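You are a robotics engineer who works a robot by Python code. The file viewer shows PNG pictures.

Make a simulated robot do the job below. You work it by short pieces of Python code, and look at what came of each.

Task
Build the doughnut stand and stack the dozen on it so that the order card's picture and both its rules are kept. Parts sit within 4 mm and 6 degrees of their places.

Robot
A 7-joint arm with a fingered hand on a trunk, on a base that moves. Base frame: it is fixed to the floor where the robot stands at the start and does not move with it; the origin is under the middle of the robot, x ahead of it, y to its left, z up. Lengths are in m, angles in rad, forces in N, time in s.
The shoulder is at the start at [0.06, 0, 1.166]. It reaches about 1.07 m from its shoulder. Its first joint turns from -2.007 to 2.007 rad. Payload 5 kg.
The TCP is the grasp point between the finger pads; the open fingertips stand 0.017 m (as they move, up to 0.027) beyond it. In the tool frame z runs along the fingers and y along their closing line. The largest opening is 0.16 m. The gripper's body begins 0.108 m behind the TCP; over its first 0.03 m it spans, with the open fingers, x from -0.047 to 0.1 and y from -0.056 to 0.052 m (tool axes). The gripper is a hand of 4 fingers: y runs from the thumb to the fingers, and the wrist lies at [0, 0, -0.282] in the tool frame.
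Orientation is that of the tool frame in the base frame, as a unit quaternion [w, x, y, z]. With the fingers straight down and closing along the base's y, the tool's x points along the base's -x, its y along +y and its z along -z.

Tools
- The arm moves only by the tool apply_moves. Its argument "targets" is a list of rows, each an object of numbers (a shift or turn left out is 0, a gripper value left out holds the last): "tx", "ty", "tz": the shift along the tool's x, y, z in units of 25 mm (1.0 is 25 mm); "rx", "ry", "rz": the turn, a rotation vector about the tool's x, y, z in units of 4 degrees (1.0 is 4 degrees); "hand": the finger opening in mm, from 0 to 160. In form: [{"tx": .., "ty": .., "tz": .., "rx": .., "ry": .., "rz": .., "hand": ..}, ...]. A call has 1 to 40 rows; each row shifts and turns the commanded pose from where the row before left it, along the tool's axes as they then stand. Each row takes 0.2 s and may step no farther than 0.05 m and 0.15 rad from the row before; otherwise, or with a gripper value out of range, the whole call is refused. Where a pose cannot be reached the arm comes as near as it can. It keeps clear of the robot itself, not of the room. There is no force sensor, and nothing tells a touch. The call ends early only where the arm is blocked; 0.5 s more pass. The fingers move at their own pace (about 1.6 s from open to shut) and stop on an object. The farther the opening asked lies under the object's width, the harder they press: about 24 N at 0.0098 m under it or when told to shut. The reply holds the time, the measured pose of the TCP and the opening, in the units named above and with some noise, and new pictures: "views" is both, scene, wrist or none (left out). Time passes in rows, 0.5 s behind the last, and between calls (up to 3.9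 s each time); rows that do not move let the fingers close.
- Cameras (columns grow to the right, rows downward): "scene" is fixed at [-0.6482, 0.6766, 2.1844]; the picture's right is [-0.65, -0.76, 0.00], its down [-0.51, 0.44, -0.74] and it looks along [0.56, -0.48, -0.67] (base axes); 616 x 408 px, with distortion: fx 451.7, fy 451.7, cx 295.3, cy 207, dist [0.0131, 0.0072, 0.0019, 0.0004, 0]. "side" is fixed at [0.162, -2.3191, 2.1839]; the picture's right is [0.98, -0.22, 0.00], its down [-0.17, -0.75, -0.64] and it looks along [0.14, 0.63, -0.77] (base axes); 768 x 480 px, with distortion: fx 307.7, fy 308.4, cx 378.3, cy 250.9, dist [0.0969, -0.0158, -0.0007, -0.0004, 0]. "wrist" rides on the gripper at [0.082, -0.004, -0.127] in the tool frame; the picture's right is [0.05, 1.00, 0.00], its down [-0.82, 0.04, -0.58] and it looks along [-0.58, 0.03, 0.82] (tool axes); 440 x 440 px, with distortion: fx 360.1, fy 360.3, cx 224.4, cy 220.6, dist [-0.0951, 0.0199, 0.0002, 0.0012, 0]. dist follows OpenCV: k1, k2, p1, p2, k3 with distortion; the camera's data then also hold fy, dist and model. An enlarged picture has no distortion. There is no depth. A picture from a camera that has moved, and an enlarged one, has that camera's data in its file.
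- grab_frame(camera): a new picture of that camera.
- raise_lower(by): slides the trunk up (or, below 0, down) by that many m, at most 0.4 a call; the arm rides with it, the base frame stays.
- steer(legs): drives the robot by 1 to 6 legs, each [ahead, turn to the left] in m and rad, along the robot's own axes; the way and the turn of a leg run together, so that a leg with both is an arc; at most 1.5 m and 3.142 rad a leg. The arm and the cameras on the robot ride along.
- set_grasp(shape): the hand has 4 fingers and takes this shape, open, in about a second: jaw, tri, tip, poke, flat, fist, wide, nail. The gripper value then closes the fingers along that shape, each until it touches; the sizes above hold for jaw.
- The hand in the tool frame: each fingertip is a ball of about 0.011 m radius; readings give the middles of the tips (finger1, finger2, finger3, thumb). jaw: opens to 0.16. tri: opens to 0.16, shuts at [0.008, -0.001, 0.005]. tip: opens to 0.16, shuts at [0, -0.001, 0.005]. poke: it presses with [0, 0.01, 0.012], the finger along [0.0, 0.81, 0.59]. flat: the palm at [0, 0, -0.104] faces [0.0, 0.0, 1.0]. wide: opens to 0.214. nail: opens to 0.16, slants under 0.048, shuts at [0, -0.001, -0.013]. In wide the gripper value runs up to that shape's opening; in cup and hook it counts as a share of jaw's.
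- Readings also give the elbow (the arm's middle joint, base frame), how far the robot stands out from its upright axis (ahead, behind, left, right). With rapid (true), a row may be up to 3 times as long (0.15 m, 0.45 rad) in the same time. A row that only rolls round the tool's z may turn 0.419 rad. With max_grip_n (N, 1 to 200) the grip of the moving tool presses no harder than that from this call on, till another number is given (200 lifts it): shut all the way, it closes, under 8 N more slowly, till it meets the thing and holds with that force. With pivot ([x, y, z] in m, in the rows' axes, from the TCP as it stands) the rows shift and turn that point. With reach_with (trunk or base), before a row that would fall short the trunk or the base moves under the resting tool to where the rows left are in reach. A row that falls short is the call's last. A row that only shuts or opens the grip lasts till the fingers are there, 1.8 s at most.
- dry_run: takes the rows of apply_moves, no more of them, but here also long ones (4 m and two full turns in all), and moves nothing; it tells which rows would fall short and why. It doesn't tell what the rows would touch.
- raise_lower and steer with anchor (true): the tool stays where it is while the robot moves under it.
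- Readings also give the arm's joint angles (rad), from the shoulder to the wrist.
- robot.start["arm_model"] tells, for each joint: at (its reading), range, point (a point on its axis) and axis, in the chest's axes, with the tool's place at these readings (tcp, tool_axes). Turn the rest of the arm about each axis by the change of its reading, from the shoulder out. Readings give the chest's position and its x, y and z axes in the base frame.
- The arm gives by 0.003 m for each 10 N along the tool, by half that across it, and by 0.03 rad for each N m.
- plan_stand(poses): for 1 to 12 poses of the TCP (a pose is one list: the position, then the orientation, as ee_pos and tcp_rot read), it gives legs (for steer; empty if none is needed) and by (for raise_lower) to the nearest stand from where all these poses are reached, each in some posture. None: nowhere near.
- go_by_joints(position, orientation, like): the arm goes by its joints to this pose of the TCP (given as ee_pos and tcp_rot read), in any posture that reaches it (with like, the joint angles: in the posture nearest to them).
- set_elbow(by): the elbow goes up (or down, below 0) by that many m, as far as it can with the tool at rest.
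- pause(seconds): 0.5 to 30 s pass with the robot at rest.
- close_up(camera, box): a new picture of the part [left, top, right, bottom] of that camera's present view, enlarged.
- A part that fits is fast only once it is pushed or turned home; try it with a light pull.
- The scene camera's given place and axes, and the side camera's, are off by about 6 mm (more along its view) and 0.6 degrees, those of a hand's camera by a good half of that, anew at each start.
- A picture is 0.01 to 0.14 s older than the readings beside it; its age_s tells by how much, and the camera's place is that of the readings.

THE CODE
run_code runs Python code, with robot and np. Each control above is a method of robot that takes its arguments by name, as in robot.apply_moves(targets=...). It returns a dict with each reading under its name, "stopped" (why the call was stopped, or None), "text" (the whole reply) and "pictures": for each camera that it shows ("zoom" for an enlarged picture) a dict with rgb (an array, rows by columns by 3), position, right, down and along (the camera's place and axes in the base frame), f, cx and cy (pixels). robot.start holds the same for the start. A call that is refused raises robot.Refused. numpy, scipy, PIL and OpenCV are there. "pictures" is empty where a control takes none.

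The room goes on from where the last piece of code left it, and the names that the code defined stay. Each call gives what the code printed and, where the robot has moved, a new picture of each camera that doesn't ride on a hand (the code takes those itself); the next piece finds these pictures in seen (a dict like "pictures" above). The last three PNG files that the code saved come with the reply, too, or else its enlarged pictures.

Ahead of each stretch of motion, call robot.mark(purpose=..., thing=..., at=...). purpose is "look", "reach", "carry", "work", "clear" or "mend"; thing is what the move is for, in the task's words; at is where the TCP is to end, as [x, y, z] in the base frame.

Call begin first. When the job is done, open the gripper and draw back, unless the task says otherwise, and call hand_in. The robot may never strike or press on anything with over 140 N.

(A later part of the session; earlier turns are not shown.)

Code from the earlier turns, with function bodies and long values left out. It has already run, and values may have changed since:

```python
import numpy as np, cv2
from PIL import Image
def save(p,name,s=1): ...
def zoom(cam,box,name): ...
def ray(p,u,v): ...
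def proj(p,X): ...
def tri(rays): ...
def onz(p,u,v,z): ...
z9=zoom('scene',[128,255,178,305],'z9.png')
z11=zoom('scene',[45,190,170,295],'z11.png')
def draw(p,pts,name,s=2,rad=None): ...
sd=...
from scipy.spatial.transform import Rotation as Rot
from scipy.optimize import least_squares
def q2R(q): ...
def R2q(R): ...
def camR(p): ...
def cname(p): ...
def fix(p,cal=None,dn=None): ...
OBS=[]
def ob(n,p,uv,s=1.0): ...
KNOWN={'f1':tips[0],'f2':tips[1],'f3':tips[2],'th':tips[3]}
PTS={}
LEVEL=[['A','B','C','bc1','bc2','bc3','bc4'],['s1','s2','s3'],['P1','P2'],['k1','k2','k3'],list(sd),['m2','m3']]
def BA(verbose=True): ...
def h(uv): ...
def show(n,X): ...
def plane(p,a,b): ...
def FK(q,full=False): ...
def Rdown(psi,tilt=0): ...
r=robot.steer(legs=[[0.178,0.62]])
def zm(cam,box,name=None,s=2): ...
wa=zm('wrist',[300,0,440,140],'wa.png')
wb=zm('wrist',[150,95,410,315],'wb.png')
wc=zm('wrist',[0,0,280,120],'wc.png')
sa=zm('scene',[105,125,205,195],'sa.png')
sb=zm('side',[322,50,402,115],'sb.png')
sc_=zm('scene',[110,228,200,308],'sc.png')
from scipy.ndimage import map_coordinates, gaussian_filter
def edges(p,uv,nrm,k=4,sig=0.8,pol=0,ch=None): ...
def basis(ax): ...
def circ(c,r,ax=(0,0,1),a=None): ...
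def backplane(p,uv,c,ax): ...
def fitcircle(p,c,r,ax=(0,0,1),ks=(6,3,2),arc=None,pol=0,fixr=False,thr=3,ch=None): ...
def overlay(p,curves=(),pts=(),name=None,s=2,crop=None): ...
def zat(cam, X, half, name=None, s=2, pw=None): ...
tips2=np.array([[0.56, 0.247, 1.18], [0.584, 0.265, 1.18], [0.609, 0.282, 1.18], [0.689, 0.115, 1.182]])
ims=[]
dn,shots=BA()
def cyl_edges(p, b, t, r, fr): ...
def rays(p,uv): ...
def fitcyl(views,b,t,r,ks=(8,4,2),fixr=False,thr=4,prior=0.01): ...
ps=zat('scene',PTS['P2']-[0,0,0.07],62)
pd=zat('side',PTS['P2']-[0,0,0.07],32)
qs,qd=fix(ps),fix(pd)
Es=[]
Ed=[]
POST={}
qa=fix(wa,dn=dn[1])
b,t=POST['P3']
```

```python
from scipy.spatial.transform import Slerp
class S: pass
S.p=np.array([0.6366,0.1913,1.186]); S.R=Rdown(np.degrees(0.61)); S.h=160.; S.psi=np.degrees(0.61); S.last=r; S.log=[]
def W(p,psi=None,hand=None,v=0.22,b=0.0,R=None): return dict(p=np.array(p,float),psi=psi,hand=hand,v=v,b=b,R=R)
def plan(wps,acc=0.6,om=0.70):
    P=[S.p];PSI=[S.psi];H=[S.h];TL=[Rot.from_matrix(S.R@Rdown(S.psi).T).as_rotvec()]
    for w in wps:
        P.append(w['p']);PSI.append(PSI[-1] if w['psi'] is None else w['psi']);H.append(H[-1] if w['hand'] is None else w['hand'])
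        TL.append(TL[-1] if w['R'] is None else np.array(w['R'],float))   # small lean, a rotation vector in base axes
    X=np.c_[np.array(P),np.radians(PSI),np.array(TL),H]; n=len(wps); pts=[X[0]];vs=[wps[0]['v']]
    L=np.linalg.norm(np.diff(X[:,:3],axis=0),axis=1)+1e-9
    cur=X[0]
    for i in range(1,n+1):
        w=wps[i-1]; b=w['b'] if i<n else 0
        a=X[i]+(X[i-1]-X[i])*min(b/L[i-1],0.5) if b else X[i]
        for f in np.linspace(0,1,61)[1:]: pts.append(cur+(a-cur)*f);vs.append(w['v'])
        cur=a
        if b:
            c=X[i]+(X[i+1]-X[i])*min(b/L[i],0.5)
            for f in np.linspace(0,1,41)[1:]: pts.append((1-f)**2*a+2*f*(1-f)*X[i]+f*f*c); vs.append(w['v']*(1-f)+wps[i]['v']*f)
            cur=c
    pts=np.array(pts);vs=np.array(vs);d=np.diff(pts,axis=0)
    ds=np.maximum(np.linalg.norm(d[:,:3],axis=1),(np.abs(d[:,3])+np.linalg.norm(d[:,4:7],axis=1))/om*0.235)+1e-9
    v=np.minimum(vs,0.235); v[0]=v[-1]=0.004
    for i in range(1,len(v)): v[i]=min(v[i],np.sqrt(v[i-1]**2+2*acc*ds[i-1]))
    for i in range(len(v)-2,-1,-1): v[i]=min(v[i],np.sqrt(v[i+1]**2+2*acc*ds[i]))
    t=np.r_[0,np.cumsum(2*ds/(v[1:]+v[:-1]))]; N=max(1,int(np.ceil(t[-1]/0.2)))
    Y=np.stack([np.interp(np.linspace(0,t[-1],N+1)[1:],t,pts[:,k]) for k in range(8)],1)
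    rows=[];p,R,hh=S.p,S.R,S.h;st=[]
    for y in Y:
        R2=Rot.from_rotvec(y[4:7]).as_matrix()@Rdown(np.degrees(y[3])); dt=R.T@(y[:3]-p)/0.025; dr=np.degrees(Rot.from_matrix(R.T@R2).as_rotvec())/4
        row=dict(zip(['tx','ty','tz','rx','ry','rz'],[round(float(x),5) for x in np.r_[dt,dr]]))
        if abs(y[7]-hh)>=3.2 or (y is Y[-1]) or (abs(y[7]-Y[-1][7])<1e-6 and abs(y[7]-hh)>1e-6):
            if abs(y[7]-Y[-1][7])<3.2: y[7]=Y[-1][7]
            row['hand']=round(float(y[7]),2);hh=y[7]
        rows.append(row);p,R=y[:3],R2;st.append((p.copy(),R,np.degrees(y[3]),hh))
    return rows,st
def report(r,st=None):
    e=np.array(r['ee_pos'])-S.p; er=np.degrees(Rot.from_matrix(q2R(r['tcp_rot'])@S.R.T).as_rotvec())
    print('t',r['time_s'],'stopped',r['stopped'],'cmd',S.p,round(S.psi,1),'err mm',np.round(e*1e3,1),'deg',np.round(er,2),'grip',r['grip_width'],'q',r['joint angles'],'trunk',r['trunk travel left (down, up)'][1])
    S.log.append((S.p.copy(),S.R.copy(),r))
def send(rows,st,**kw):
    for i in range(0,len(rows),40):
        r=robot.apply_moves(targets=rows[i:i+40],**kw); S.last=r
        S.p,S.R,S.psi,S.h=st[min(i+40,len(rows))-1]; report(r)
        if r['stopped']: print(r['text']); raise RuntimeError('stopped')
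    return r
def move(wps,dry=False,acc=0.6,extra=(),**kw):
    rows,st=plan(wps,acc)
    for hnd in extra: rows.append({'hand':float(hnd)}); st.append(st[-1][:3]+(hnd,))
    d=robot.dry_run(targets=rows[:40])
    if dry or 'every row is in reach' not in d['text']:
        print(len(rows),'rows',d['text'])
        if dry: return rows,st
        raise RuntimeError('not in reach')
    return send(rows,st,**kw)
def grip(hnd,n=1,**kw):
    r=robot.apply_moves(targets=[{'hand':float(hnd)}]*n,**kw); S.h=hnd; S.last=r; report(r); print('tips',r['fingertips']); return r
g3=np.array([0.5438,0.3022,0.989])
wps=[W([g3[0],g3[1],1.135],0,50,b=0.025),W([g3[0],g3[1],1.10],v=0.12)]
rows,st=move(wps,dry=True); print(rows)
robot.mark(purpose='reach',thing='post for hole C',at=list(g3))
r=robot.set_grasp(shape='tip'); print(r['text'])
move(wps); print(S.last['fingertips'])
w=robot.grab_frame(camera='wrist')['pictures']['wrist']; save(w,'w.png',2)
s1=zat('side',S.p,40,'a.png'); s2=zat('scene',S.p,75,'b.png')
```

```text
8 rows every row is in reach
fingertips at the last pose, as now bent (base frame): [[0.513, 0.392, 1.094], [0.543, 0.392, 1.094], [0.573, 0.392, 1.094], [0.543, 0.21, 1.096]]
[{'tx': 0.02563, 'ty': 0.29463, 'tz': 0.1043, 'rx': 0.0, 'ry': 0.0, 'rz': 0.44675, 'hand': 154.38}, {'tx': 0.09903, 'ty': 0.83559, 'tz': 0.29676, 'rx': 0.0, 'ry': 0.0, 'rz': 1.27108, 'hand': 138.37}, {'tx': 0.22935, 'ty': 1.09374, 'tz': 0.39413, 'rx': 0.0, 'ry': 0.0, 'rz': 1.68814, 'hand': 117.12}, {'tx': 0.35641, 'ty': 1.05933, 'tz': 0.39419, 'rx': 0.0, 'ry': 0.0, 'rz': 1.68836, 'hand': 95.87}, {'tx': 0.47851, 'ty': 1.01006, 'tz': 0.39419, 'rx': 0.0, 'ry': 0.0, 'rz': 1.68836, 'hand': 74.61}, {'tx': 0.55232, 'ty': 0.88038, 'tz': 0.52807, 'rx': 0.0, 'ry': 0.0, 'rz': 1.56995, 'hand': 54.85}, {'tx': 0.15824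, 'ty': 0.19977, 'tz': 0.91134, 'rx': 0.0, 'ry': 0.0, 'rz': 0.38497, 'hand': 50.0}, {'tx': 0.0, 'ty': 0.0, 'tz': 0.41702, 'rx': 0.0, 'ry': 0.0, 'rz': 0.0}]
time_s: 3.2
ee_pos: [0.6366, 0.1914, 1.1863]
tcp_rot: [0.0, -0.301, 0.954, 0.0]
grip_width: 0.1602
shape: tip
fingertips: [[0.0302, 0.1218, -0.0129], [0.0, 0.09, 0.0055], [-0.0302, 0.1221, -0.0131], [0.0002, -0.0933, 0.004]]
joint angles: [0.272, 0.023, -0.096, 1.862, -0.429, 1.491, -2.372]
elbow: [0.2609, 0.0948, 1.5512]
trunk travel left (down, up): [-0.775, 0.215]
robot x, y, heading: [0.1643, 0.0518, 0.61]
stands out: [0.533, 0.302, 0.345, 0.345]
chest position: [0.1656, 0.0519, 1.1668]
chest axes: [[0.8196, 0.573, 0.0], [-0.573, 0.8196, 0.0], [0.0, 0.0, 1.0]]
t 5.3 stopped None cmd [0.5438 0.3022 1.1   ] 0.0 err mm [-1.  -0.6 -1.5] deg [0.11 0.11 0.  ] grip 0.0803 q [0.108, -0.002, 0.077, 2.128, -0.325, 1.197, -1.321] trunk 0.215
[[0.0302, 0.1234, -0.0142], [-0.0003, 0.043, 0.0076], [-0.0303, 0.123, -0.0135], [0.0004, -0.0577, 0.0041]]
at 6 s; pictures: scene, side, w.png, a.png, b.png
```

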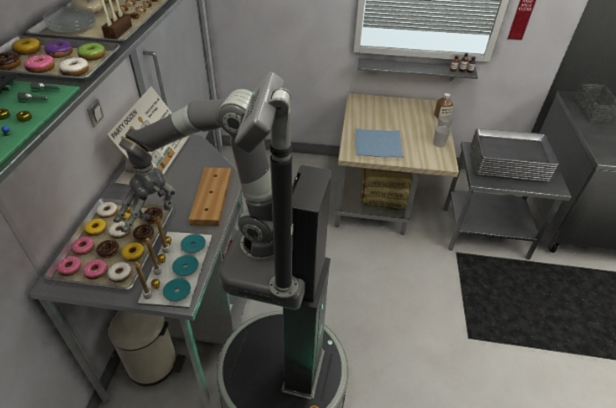

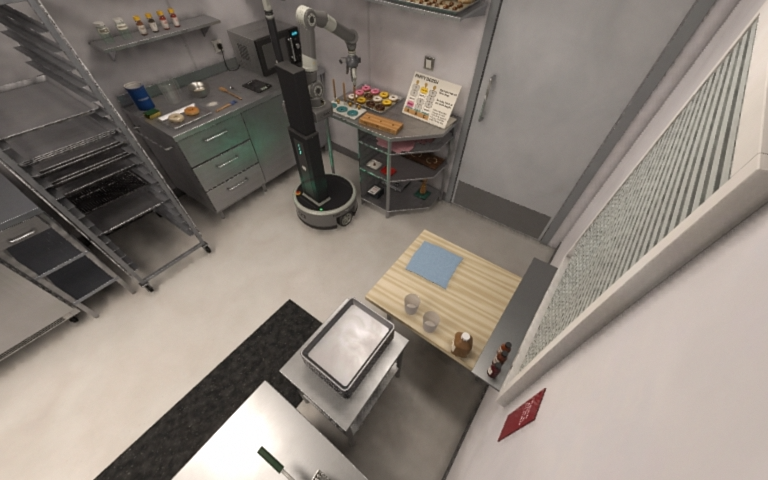

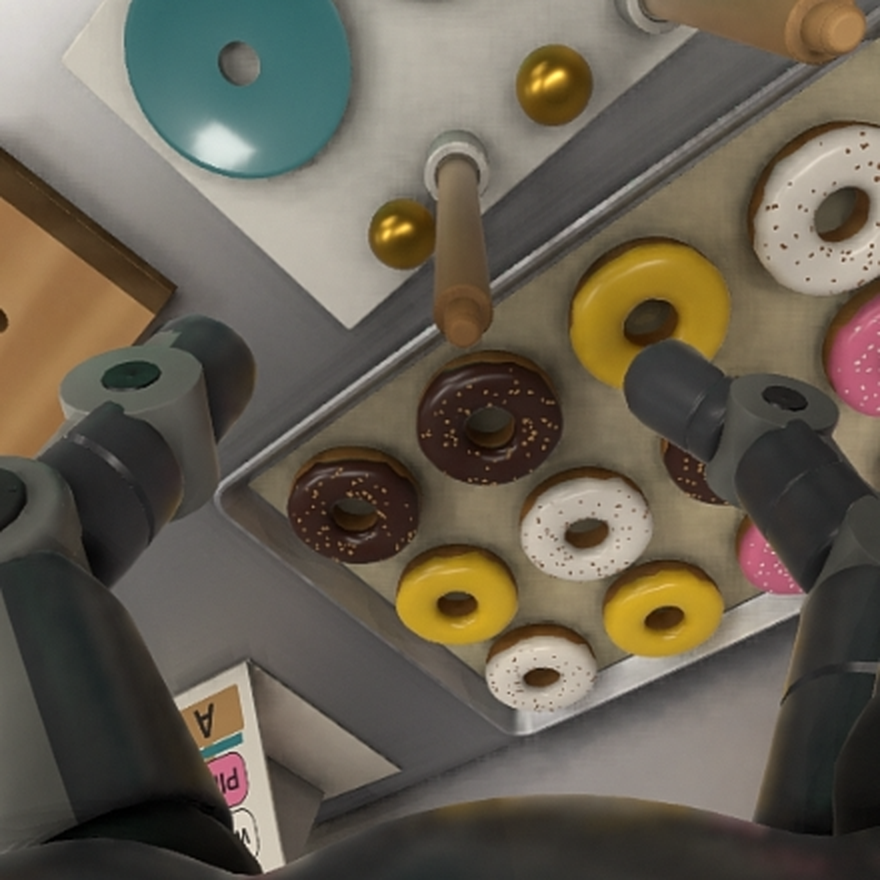

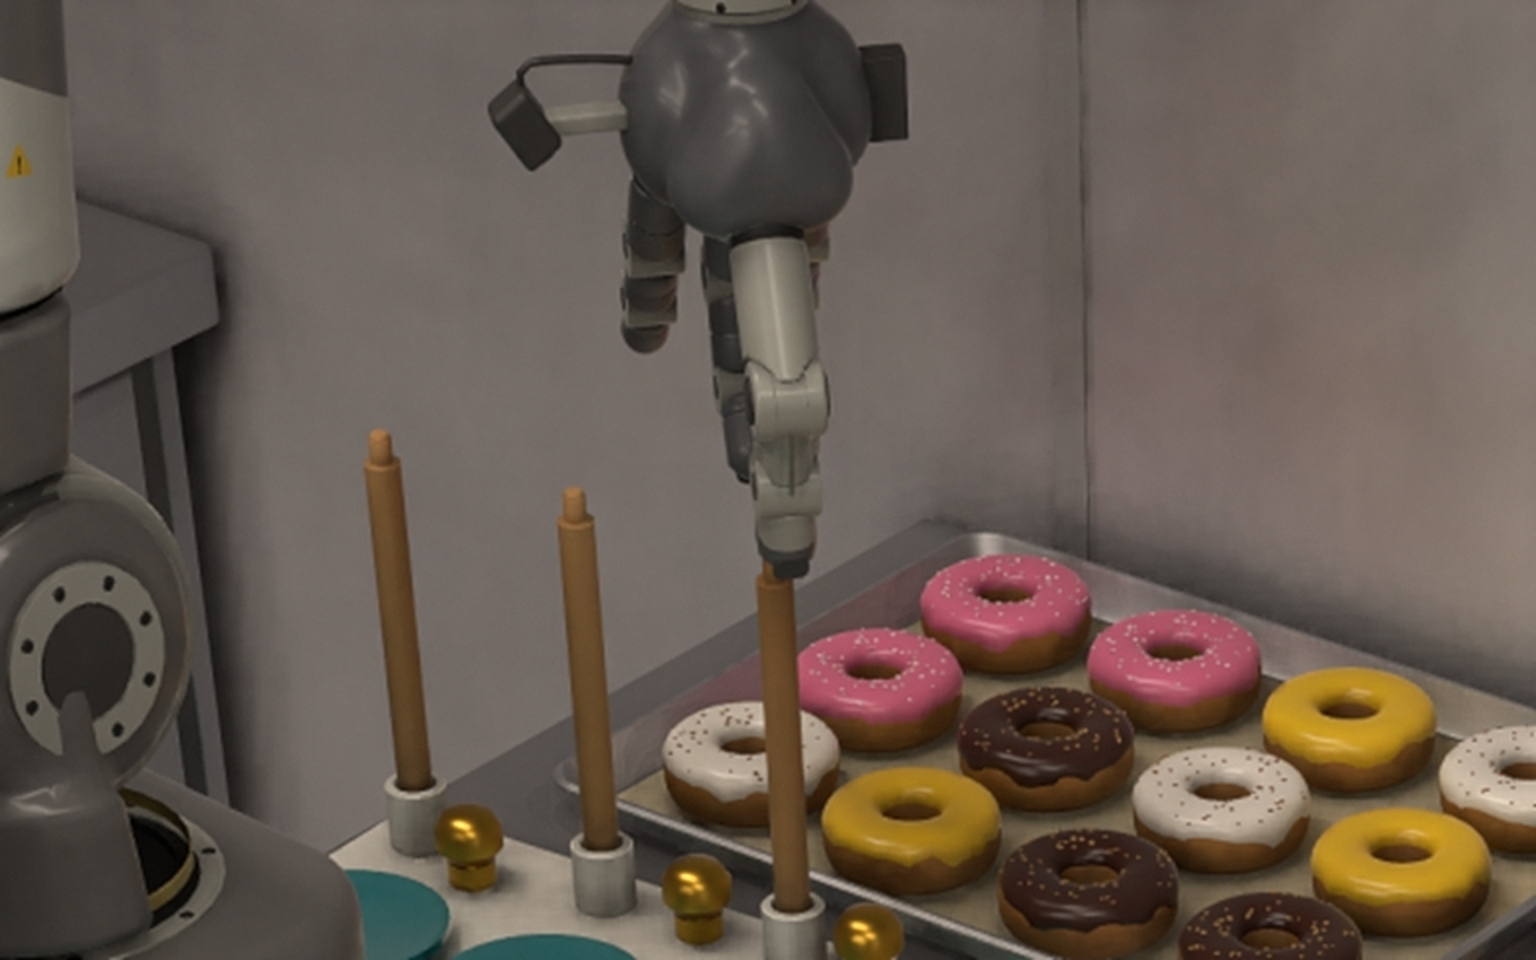

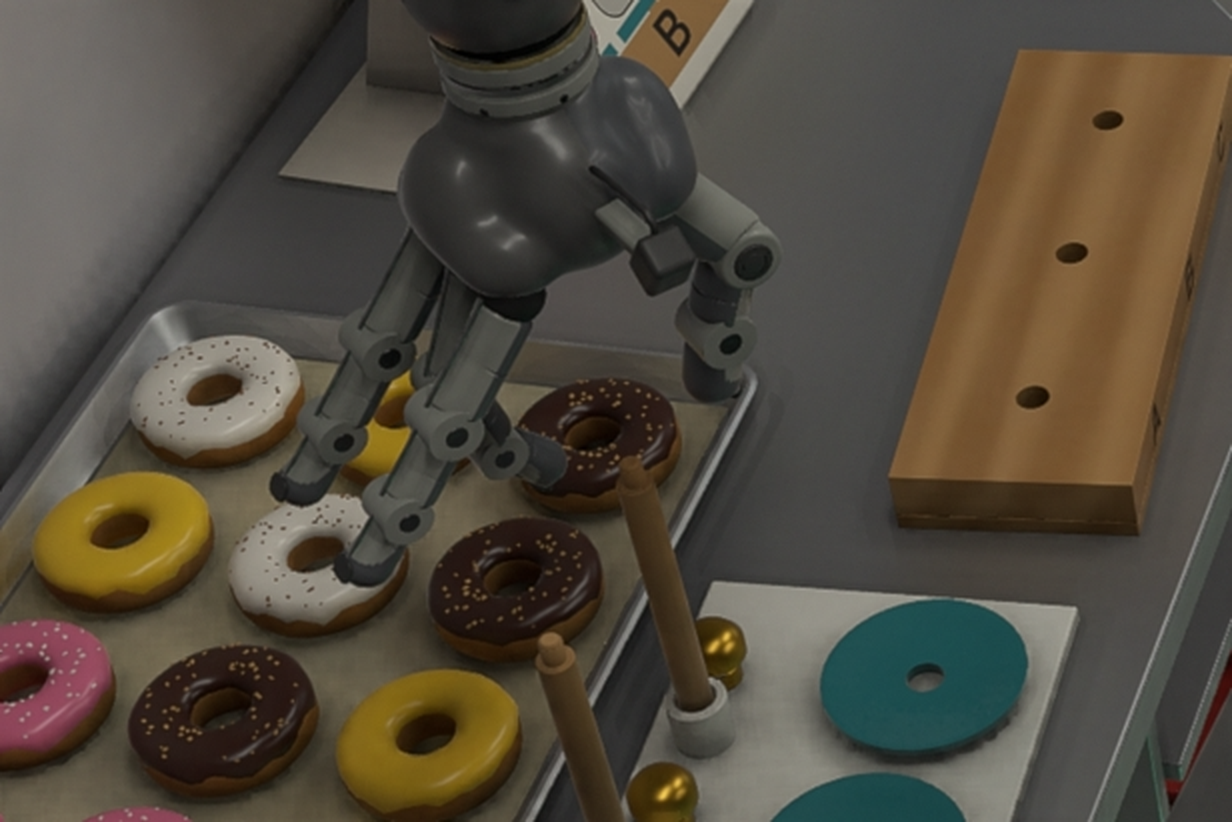

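```python
w=robot.grab_frame(camera='wrist')['pictures']['wrist']
wd=zm('wrist',[140,50,320,230],'a.png'); we=zm('wrist',[20,0,200,180],'b.png'); wf=zm('wrist',[260,0,440,180],'c.png')
print(w['position'],S.p+S.R@np.array([0.082,-0.004,-0.127]))
print(robot.dry_run(targets=[{'tx':0}])['text'])
q=fix(wd); print(proj(q,PTS['P3'])*2,proj(q,PTS['k3'])*2,proj(q,PTS['m4'])*2)
```

```text
[0.4619 0.2966 1.2265] [0.4618 0.2982 1.227 ]
every row is in reach
fingertips at the last pose, as now bent (base frame): [[0.513, 0.425, 1.113], [0.543, 0.338, 1.093], [0.573, 0.425, 1.113], [0.543, 0.261, 1.096]]
[439.5975 568.9571] [293.7446 332.8456] [171.6356 561.3165]
at 6 s; pictures: scene, side, a.png, b.png, c.png
```

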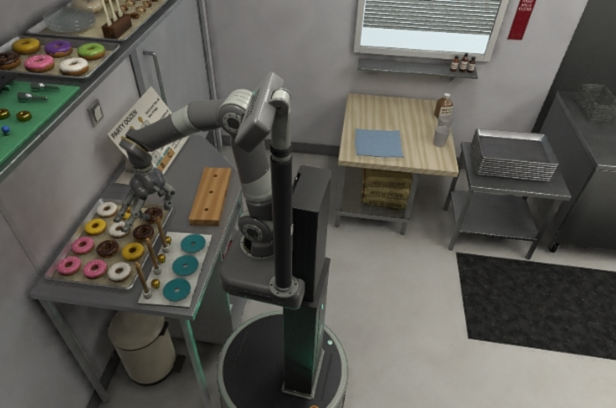

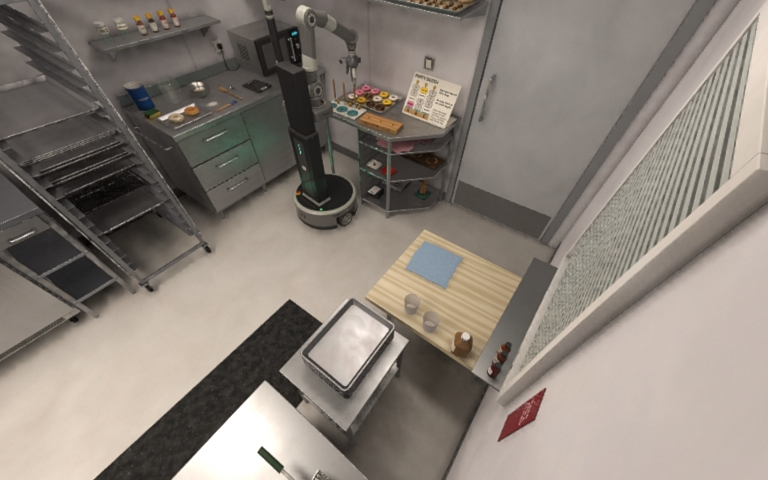

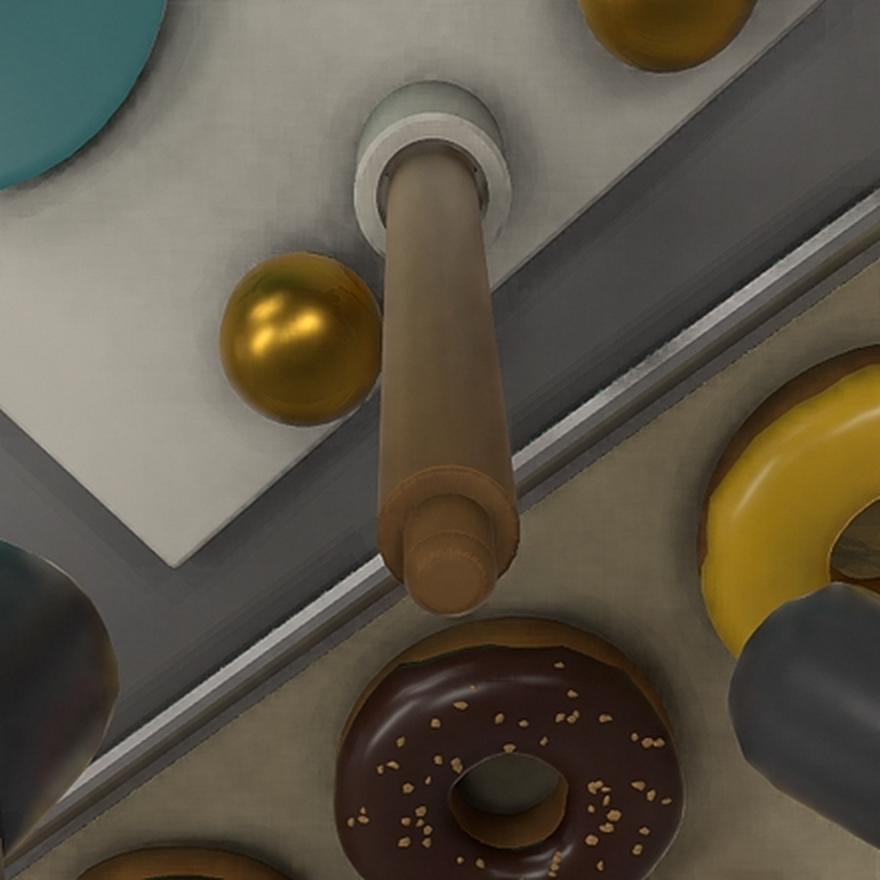

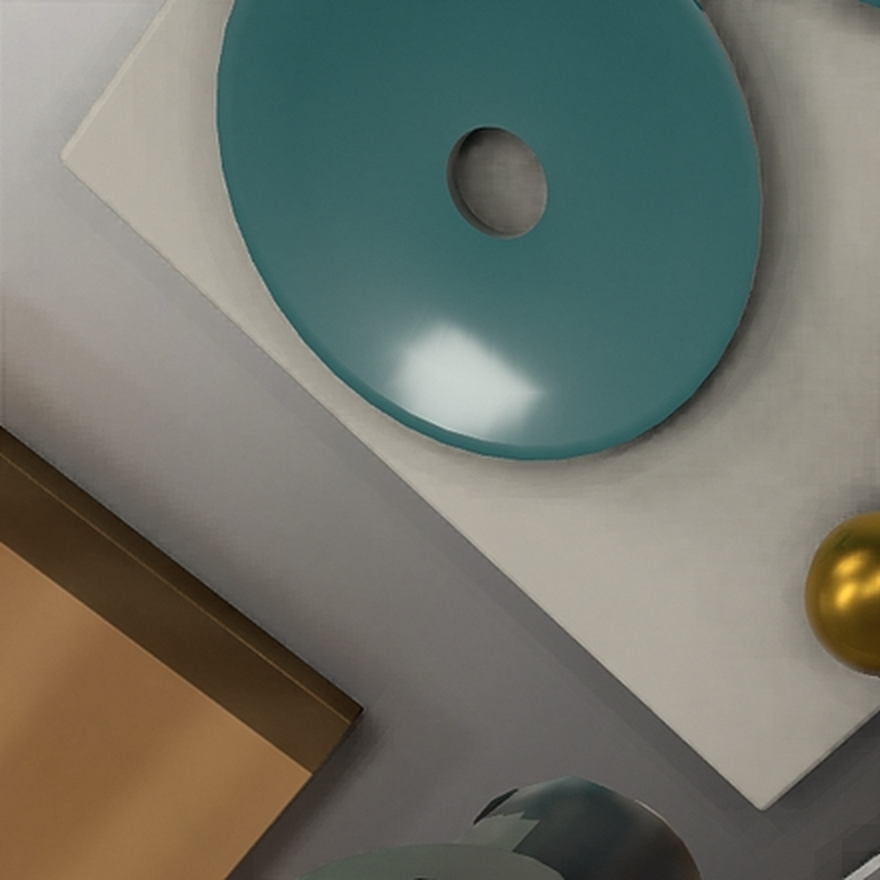

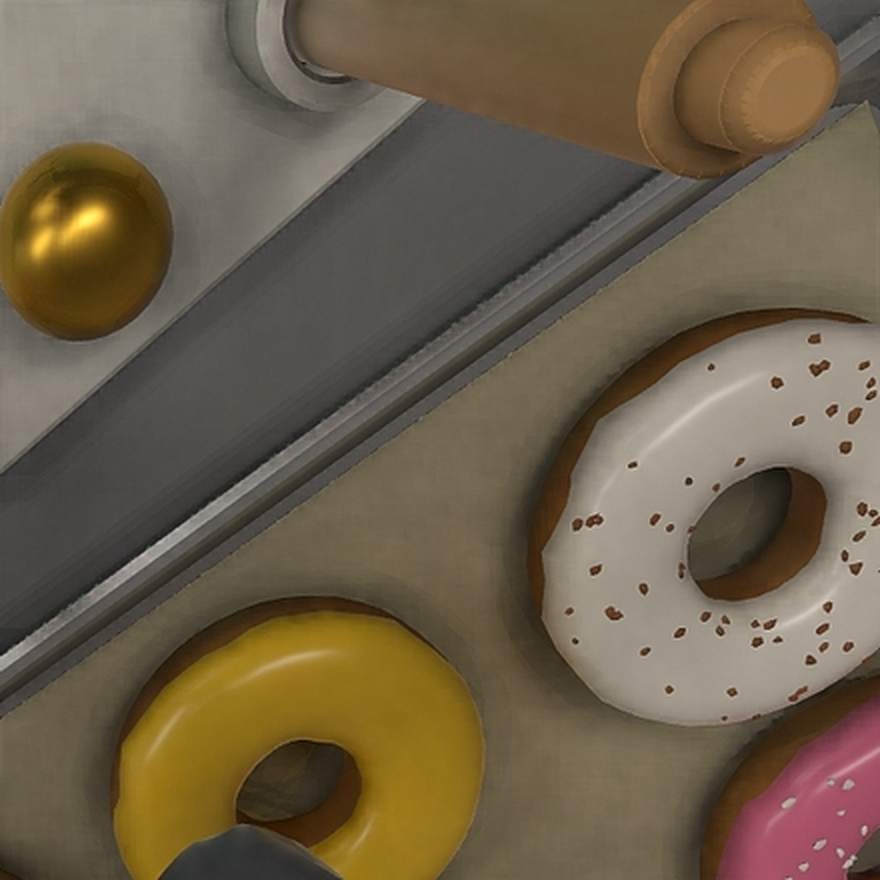

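```python
for n,p,uv,s in [('P3',wd,(450,582),1),('P2',wf,(792,87),1.5),('k3',wd,(301,338),2),('k2',wf,(85,241),2.5),('m4',wd,(175,566),1),('m3',we,(63,157),1),('s3',we,(497,183),1),('bc1',we,(312,773),1)]:
    ob(n,p,h(uv),s)
dn,shots=BA()
g3=np.r_[PTS['P3'][:2]+[0.0007,0.0012],0.989]; print(g3)
```

```text
cost 18.34834115095229 {'scene': array([ 0.0003, -0.0011, -0.0029, -0.0065, -0.0024, -0.0073]), 'side': array([ 0.0017, -0.0005, -0.0037, -0.0062,  0.0015, -0.0012]), 'wrist': array([-0.0028,  0.0032, -0.0053, -0.0028, -0.0025,  0.0052])}
A [0.6192 0.0753 0.9172] t,n [0.4013 0.4773]
B [0.7002 0.0007 0.9172] t,n [0.5113 0.4781]
C [ 0.7812 -0.0738  0.9173] t,n [0.6213 0.4788]
P1 [0.3968 0.4517 1.0694] t,n [-0.018   0.6008]
P2 [0.4699 0.3767 1.0695] t,n [0.0866 0.5959]
P3 [0.544  0.3019 1.0692] t,n [0.1918 0.5917]
bc1 [0.6159 0.1593 0.9172] t,n [0.3416 0.5365]
bc2 [0.5345 0.0722 0.9173] t,n [0.3415 0.4173]
bc3 [ 0.7843 -0.1578  0.9172] t,n [0.6809 0.4195]
bc4 [ 0.8652 -0.0693  0.9172] t,n [0.6798 0.5394]
cardBL [0.9178 0.1608 0.8863] t,n [0.5613 0.7435]
k1 [0.4148 0.4117 0.9123] t,n [0.0224 0.5839]
k2 [0.5073 0.3401 0.9123] t,n [0.1388 0.5946]
k3 [0.5734 0.2785 0.9129] t,n [0.2292 0.5946]
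m1 [0.3958 0.4921 0.8903] t,n [-0.0463  0.6297]
m2 [0.2689 0.366  0.8903] t,n [-0.053  0.451]
m3 [0.5064 0.1254 0.8901] t,n [0.2847 0.4371]
m4 [0.6335 0.2505 0.8907] t,n [0.2922 0.6151]
s1 [0.3511 0.3653 0.8992] t,n [0.0075 0.5065]
s2 [0.4279 0.2869 0.8992] t,n [0.1171 0.5015]
s3 [0.5057 0.2075 0.8992] t,n [0.2282 0.4966]
[]
[[ 0.0001  0.0003  0.0002  0.0011 -0.0006 -0.    ]
 [ 0.0004 -0.0001  0.0004 -0.0001 -0.0007 -0.0013]
 [-0.0002 -0.0003 -0.0003 -0.0004  0.0004 -0.    ]]
[0.5447 0.3031 0.989 ]
at 6 s; pictures: none, as the robot has not moved
```

```python
move([W(g3,hand=36,v=0.15)],extra=[0])
print(S.last['fingertips'])
w=robot.grab_frame(camera='wrist')['pictures']['wrist']; save(w,'w.png',2)
s1=zat('side',S.p,32,'a.png'); s2=zat('scene',S.p,55,'b.png')
```

```text
t 8.9 stopped None cmd [0.5447 0.3031 0.989 ] 0.0 err mm [-0.5 -1.2  0.2] deg [0.23 0.11 0.11] grip 0.0123 q [0.103, 0.175, 0.075, 2.248, -0.234, 0.84, -1.201] trunk 0.215
[[0.0302, 0.1143, -0.0056], [0.0001, 0.0156, 0.0062], [-0.0302, 0.1138, -0.0061], [0.0002, -0.0189, 0.0029]]
at 9 s; pictures: scene, side, w.png, a.png, b.png
```

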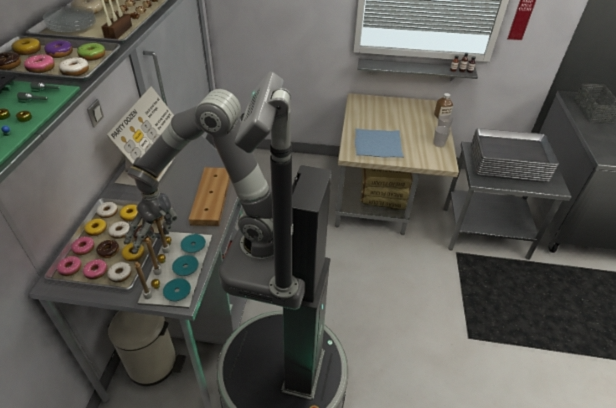

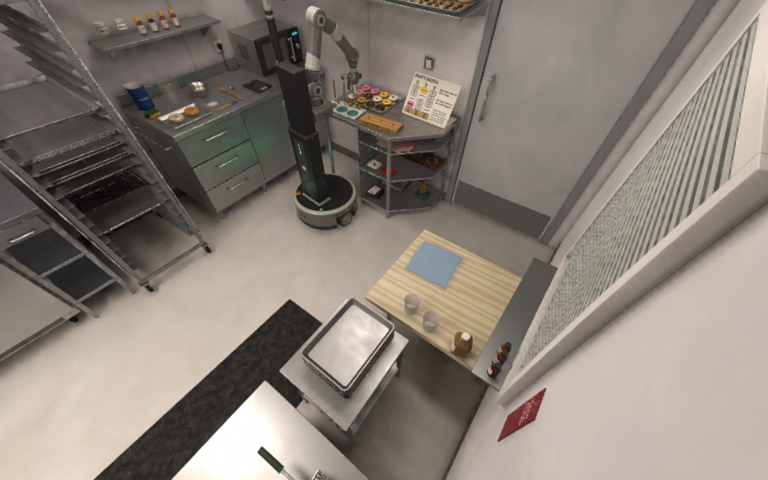

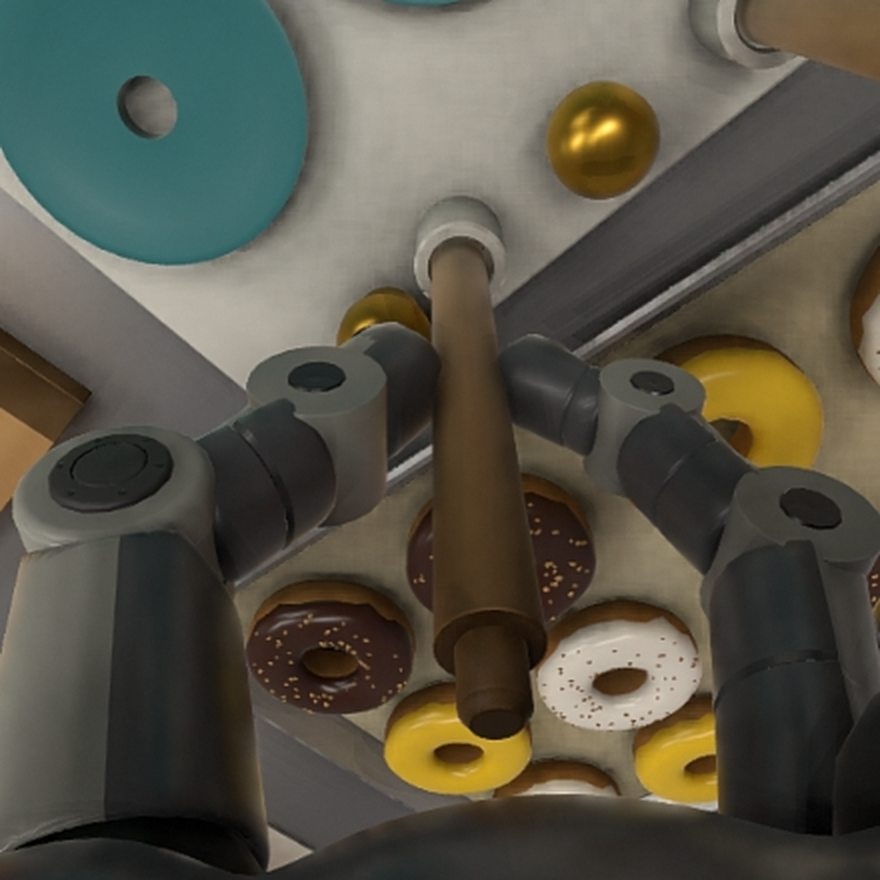

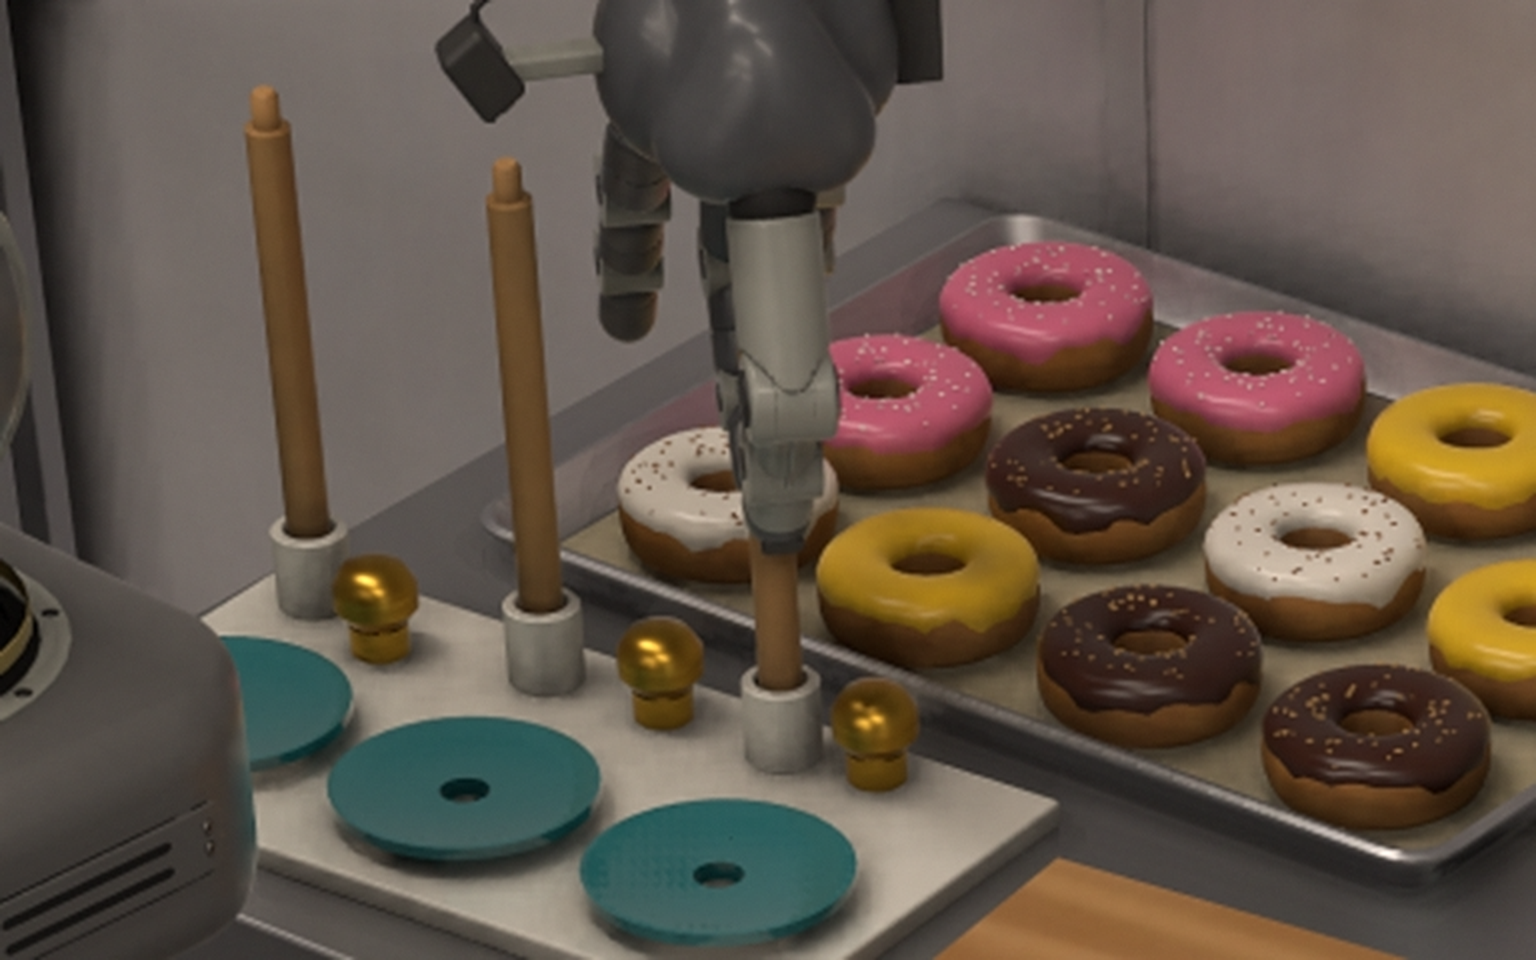

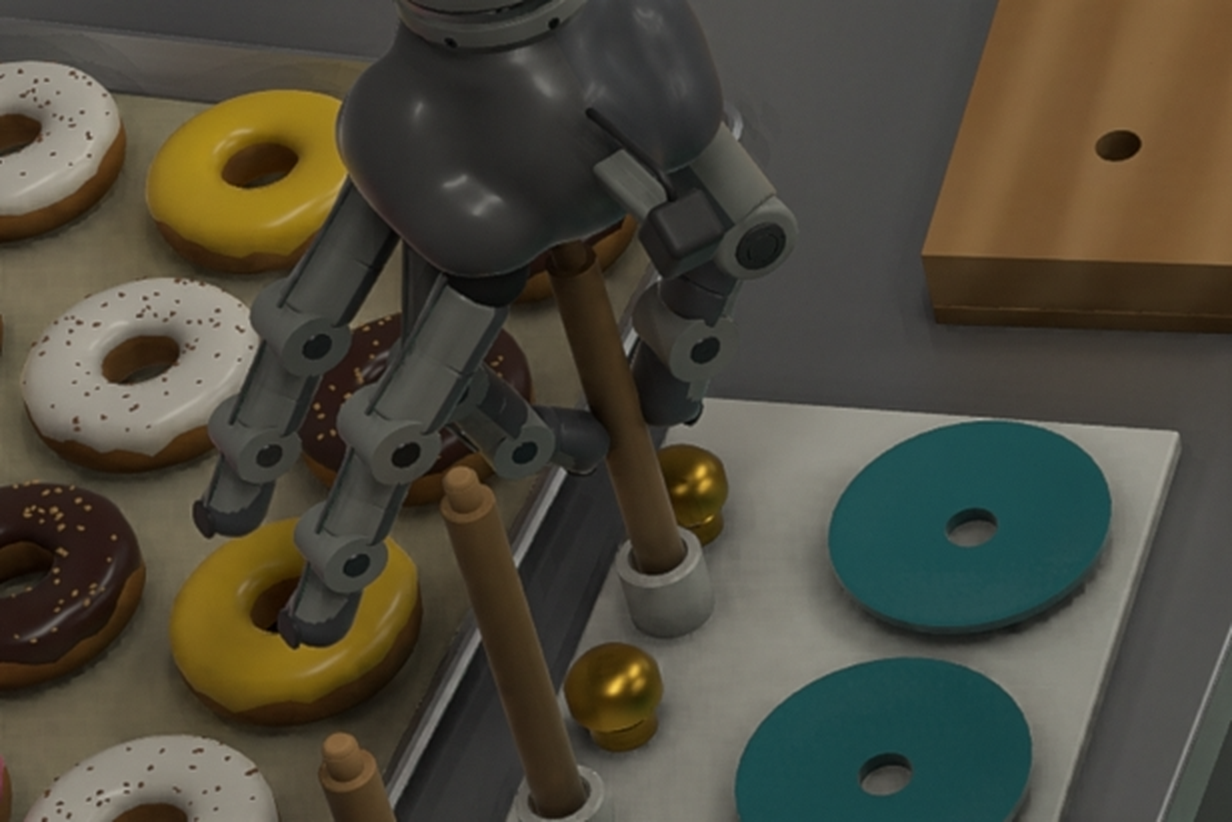

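```python
wg=zm('wrist',[0,0,350,150]); q=fix(wg); c,rr,e,res=fitcircle(q,PTS['s3'],0.009); print(c,rr,res); ob('s3',wg,proj(q,c),0.7)
wpost0=zm('wrist',[100,90,390,380])
tC=np.r_[PTS['C'][:2]+[0.0007,0.0026],1.024]
robot.mark(purpose='carry',thing='post for hole C',at=[tC[0],tC[1],0.99])
move([W(g3+[0,0,0.075],v=0.12,b=0.03),W(np.r_[tC[:2],1.055],b=0.025),W(tC,v=0.08)])
print(S.last['fingertips'])
w=robot.grab_frame(camera='wrist')['pictures']['wrist']; save(w,'w.png',2)
s1=zat('side',S.p-[0,0,0.03],25,'a.png'); s2=zat('scene',S.p-[0,0,0.03],45,'b.png')
```

```text
[0.5052 0.2083 0.8992] 0.008933220362619695 0.1301325104517887
t 12.7 stopped None cmd [ 0.7819 -0.0712  1.024 ] 0.0 err mm [-1.3  0.5 -0.3] deg [0.   0.11 0.  ] grip 0.0118 q [0.721, 0.546, -0.216, 1.585, -0.202, 1.208, -2.267] trunk 0.215
[[0.0296, 0.0939, 0.0051], [0.0001, 0.0156, 0.0062], [-0.029, 0.0947, 0.0056], [0.0002, -0.0173, 0.0022]]
at 13 s; pictures: scene, side, w.png, a.png, b.png
```

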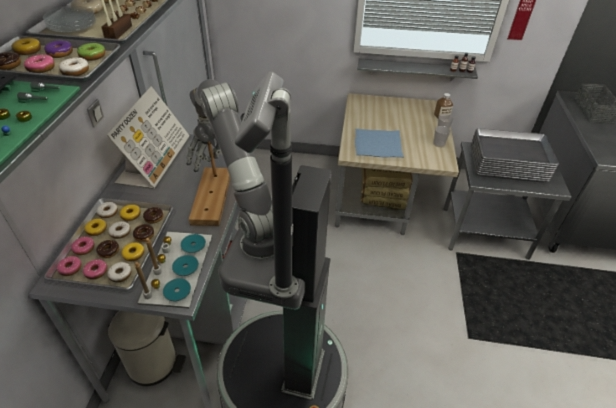

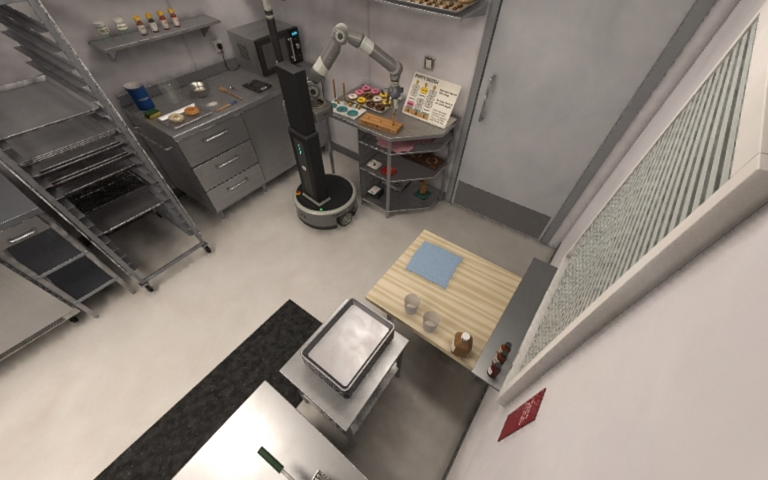

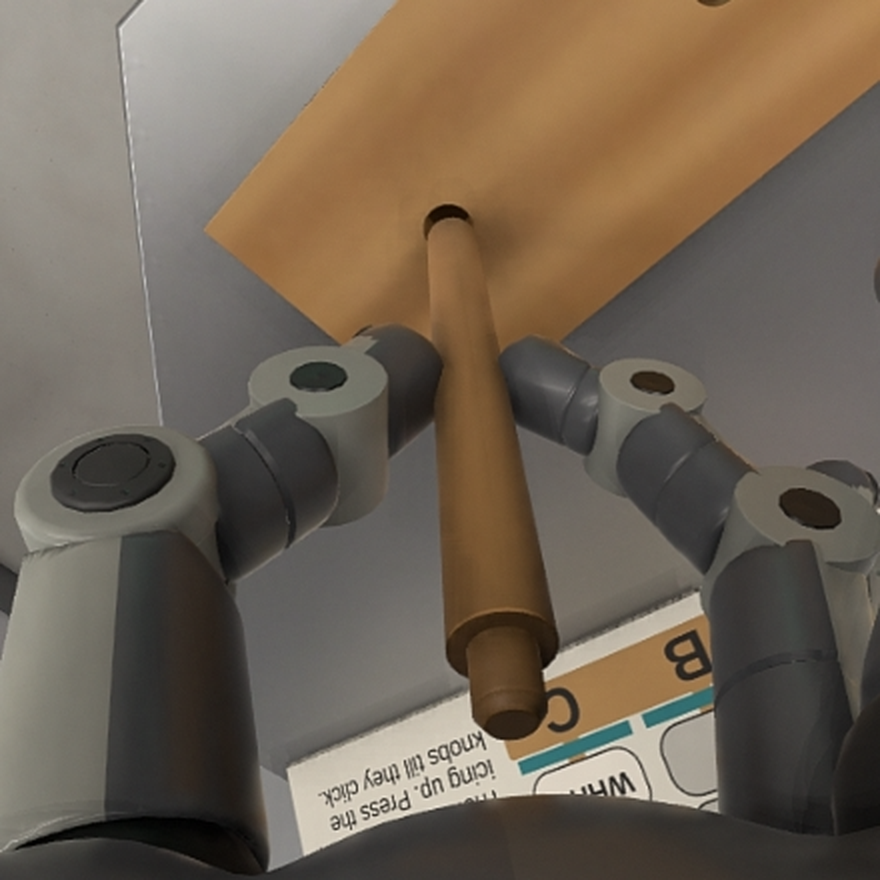

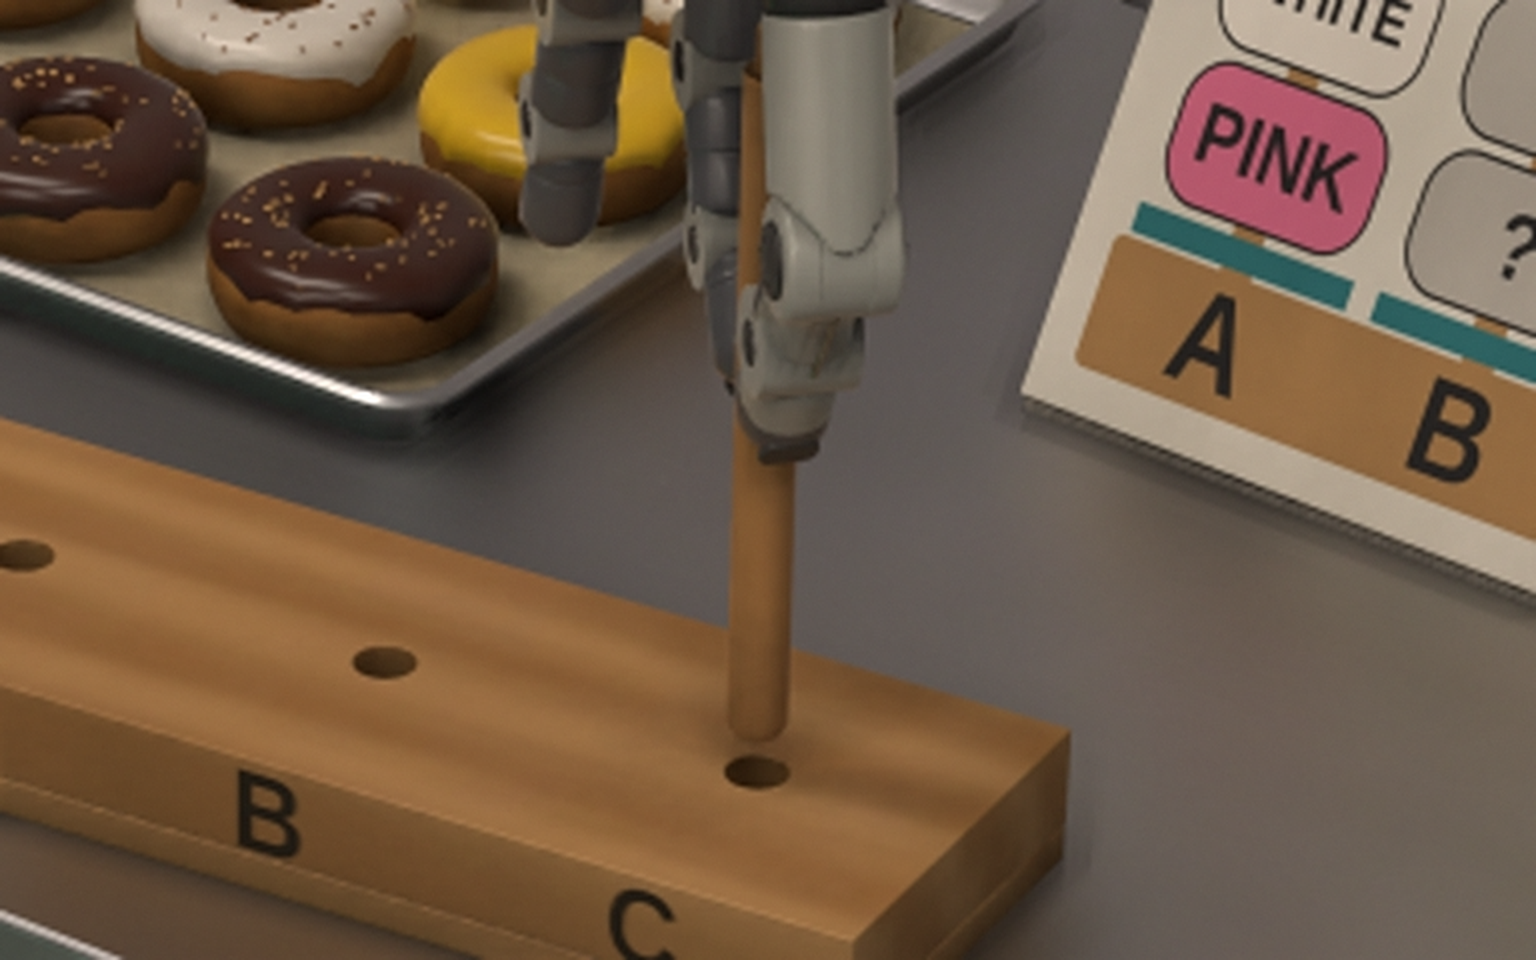

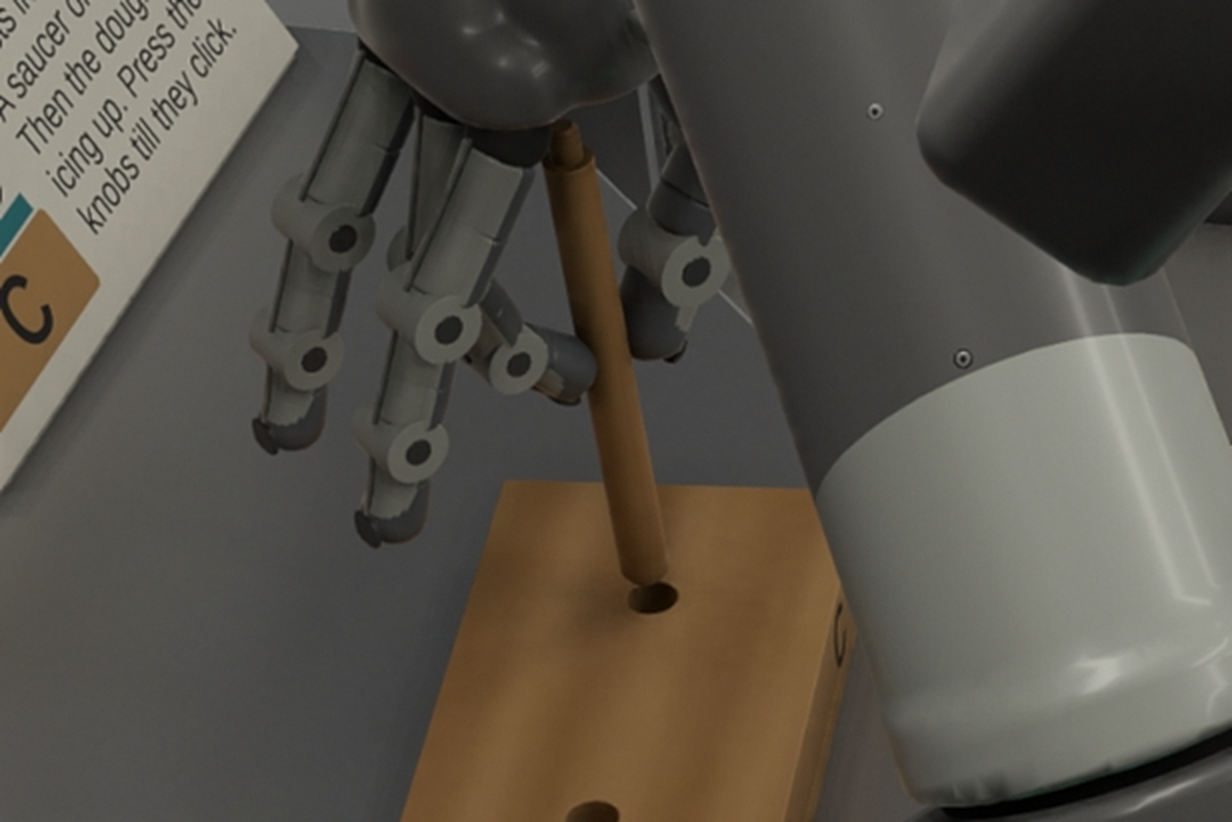

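```python
def shift(q,d):
    q=dict(q); q['position']=q['position']+d; return q
def holefit(n,ws,sc,sdv,show=True):
    H=PTS[n]; qs=[]
    q=fix(ws); c,rr,e,res=fitcircle(q,H,0.0085,arc=[(S.psi+100,S.psi+260)],pol=1,fixr=True,ks=(14,5,3)); print('wrist hole',(c-H)*1e3,res); qw=shift(q,H-c); ew=e
    for p in (sc,sdv):
        q=fix(p); c,rr,e,res=fitcircle(q,H,0.0084,pol=1,fixr=True,ks=(4,2)); print('hole',(c-H)*1e3,res); qs.append(shift(q,H-c))
    zb=S.p[2]-0.085; b=np.r_[H[:2],zb]; t=np.r_[H[:2],S.p[2]+0.066]
    V=[(qw,np.linspace(0,0.4,25)),(qs[0],np.r_[np.linspace(0,0.4,25),np.linspace(0.75,1,15)]),(qs[1],np.linspace(0,0.35,25))]
    b,t,rr,E,res=fitcyl(V[1:],b,t,0.0079,ks=(8,4,2),fixr=True,thr=2); print('fixed cams',(b-H)*1e3,(t-H)*1e3,res)
    b,t,rr,E,res=fitcyl(V,b,t,0.0079,ks=(6,3,2),fixr=True,thr=2); ax=(t-b)/np.linalg.norm(t-b); print('all',(b-H)*1e3,(t-H)*1e3,res,'lean deg',np.degrees(ax[:2]))
    ims=[overlay(qw,[circ(H,0.0085)],[ew,E[0][1]],s=2,crop=(b,250)),overlay(qs[0],[],[E[1][1]],s=2,crop=(b+[0,0,.03],250)),overlay(qs[1],[],[E[2][1]],s=2,crop=(b+[0,0,.02],250))]
    Image.fromarray(np.hstack(ims)).save('a.png'); return b,t,ax
wh=zat('wrist',PTS['C']+[0,0,0.03],65)
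b,t,ax=holefit('C',wh,s2,s1)
```

```text
wrist hole [-1.2906  0.8072  0.    ] 0.2524400529234679
hole [-0.1323  0.2354  0.    ] 0.2564242822796263
hole [ 0.0593 -0.1273  0.    ] 0.26968345549953143
fixed cams [-0.2446  1.104  21.6957] [ -1.0462   6.9348 172.6957] 0.19937415338703024
all [-0.1926  1.3867 21.6957] [ -1.8252   7.3236 172.6957] 0.28291558291708085 lean deg [-0.619   2.2508]
at 13 s; pictures: a.png
```

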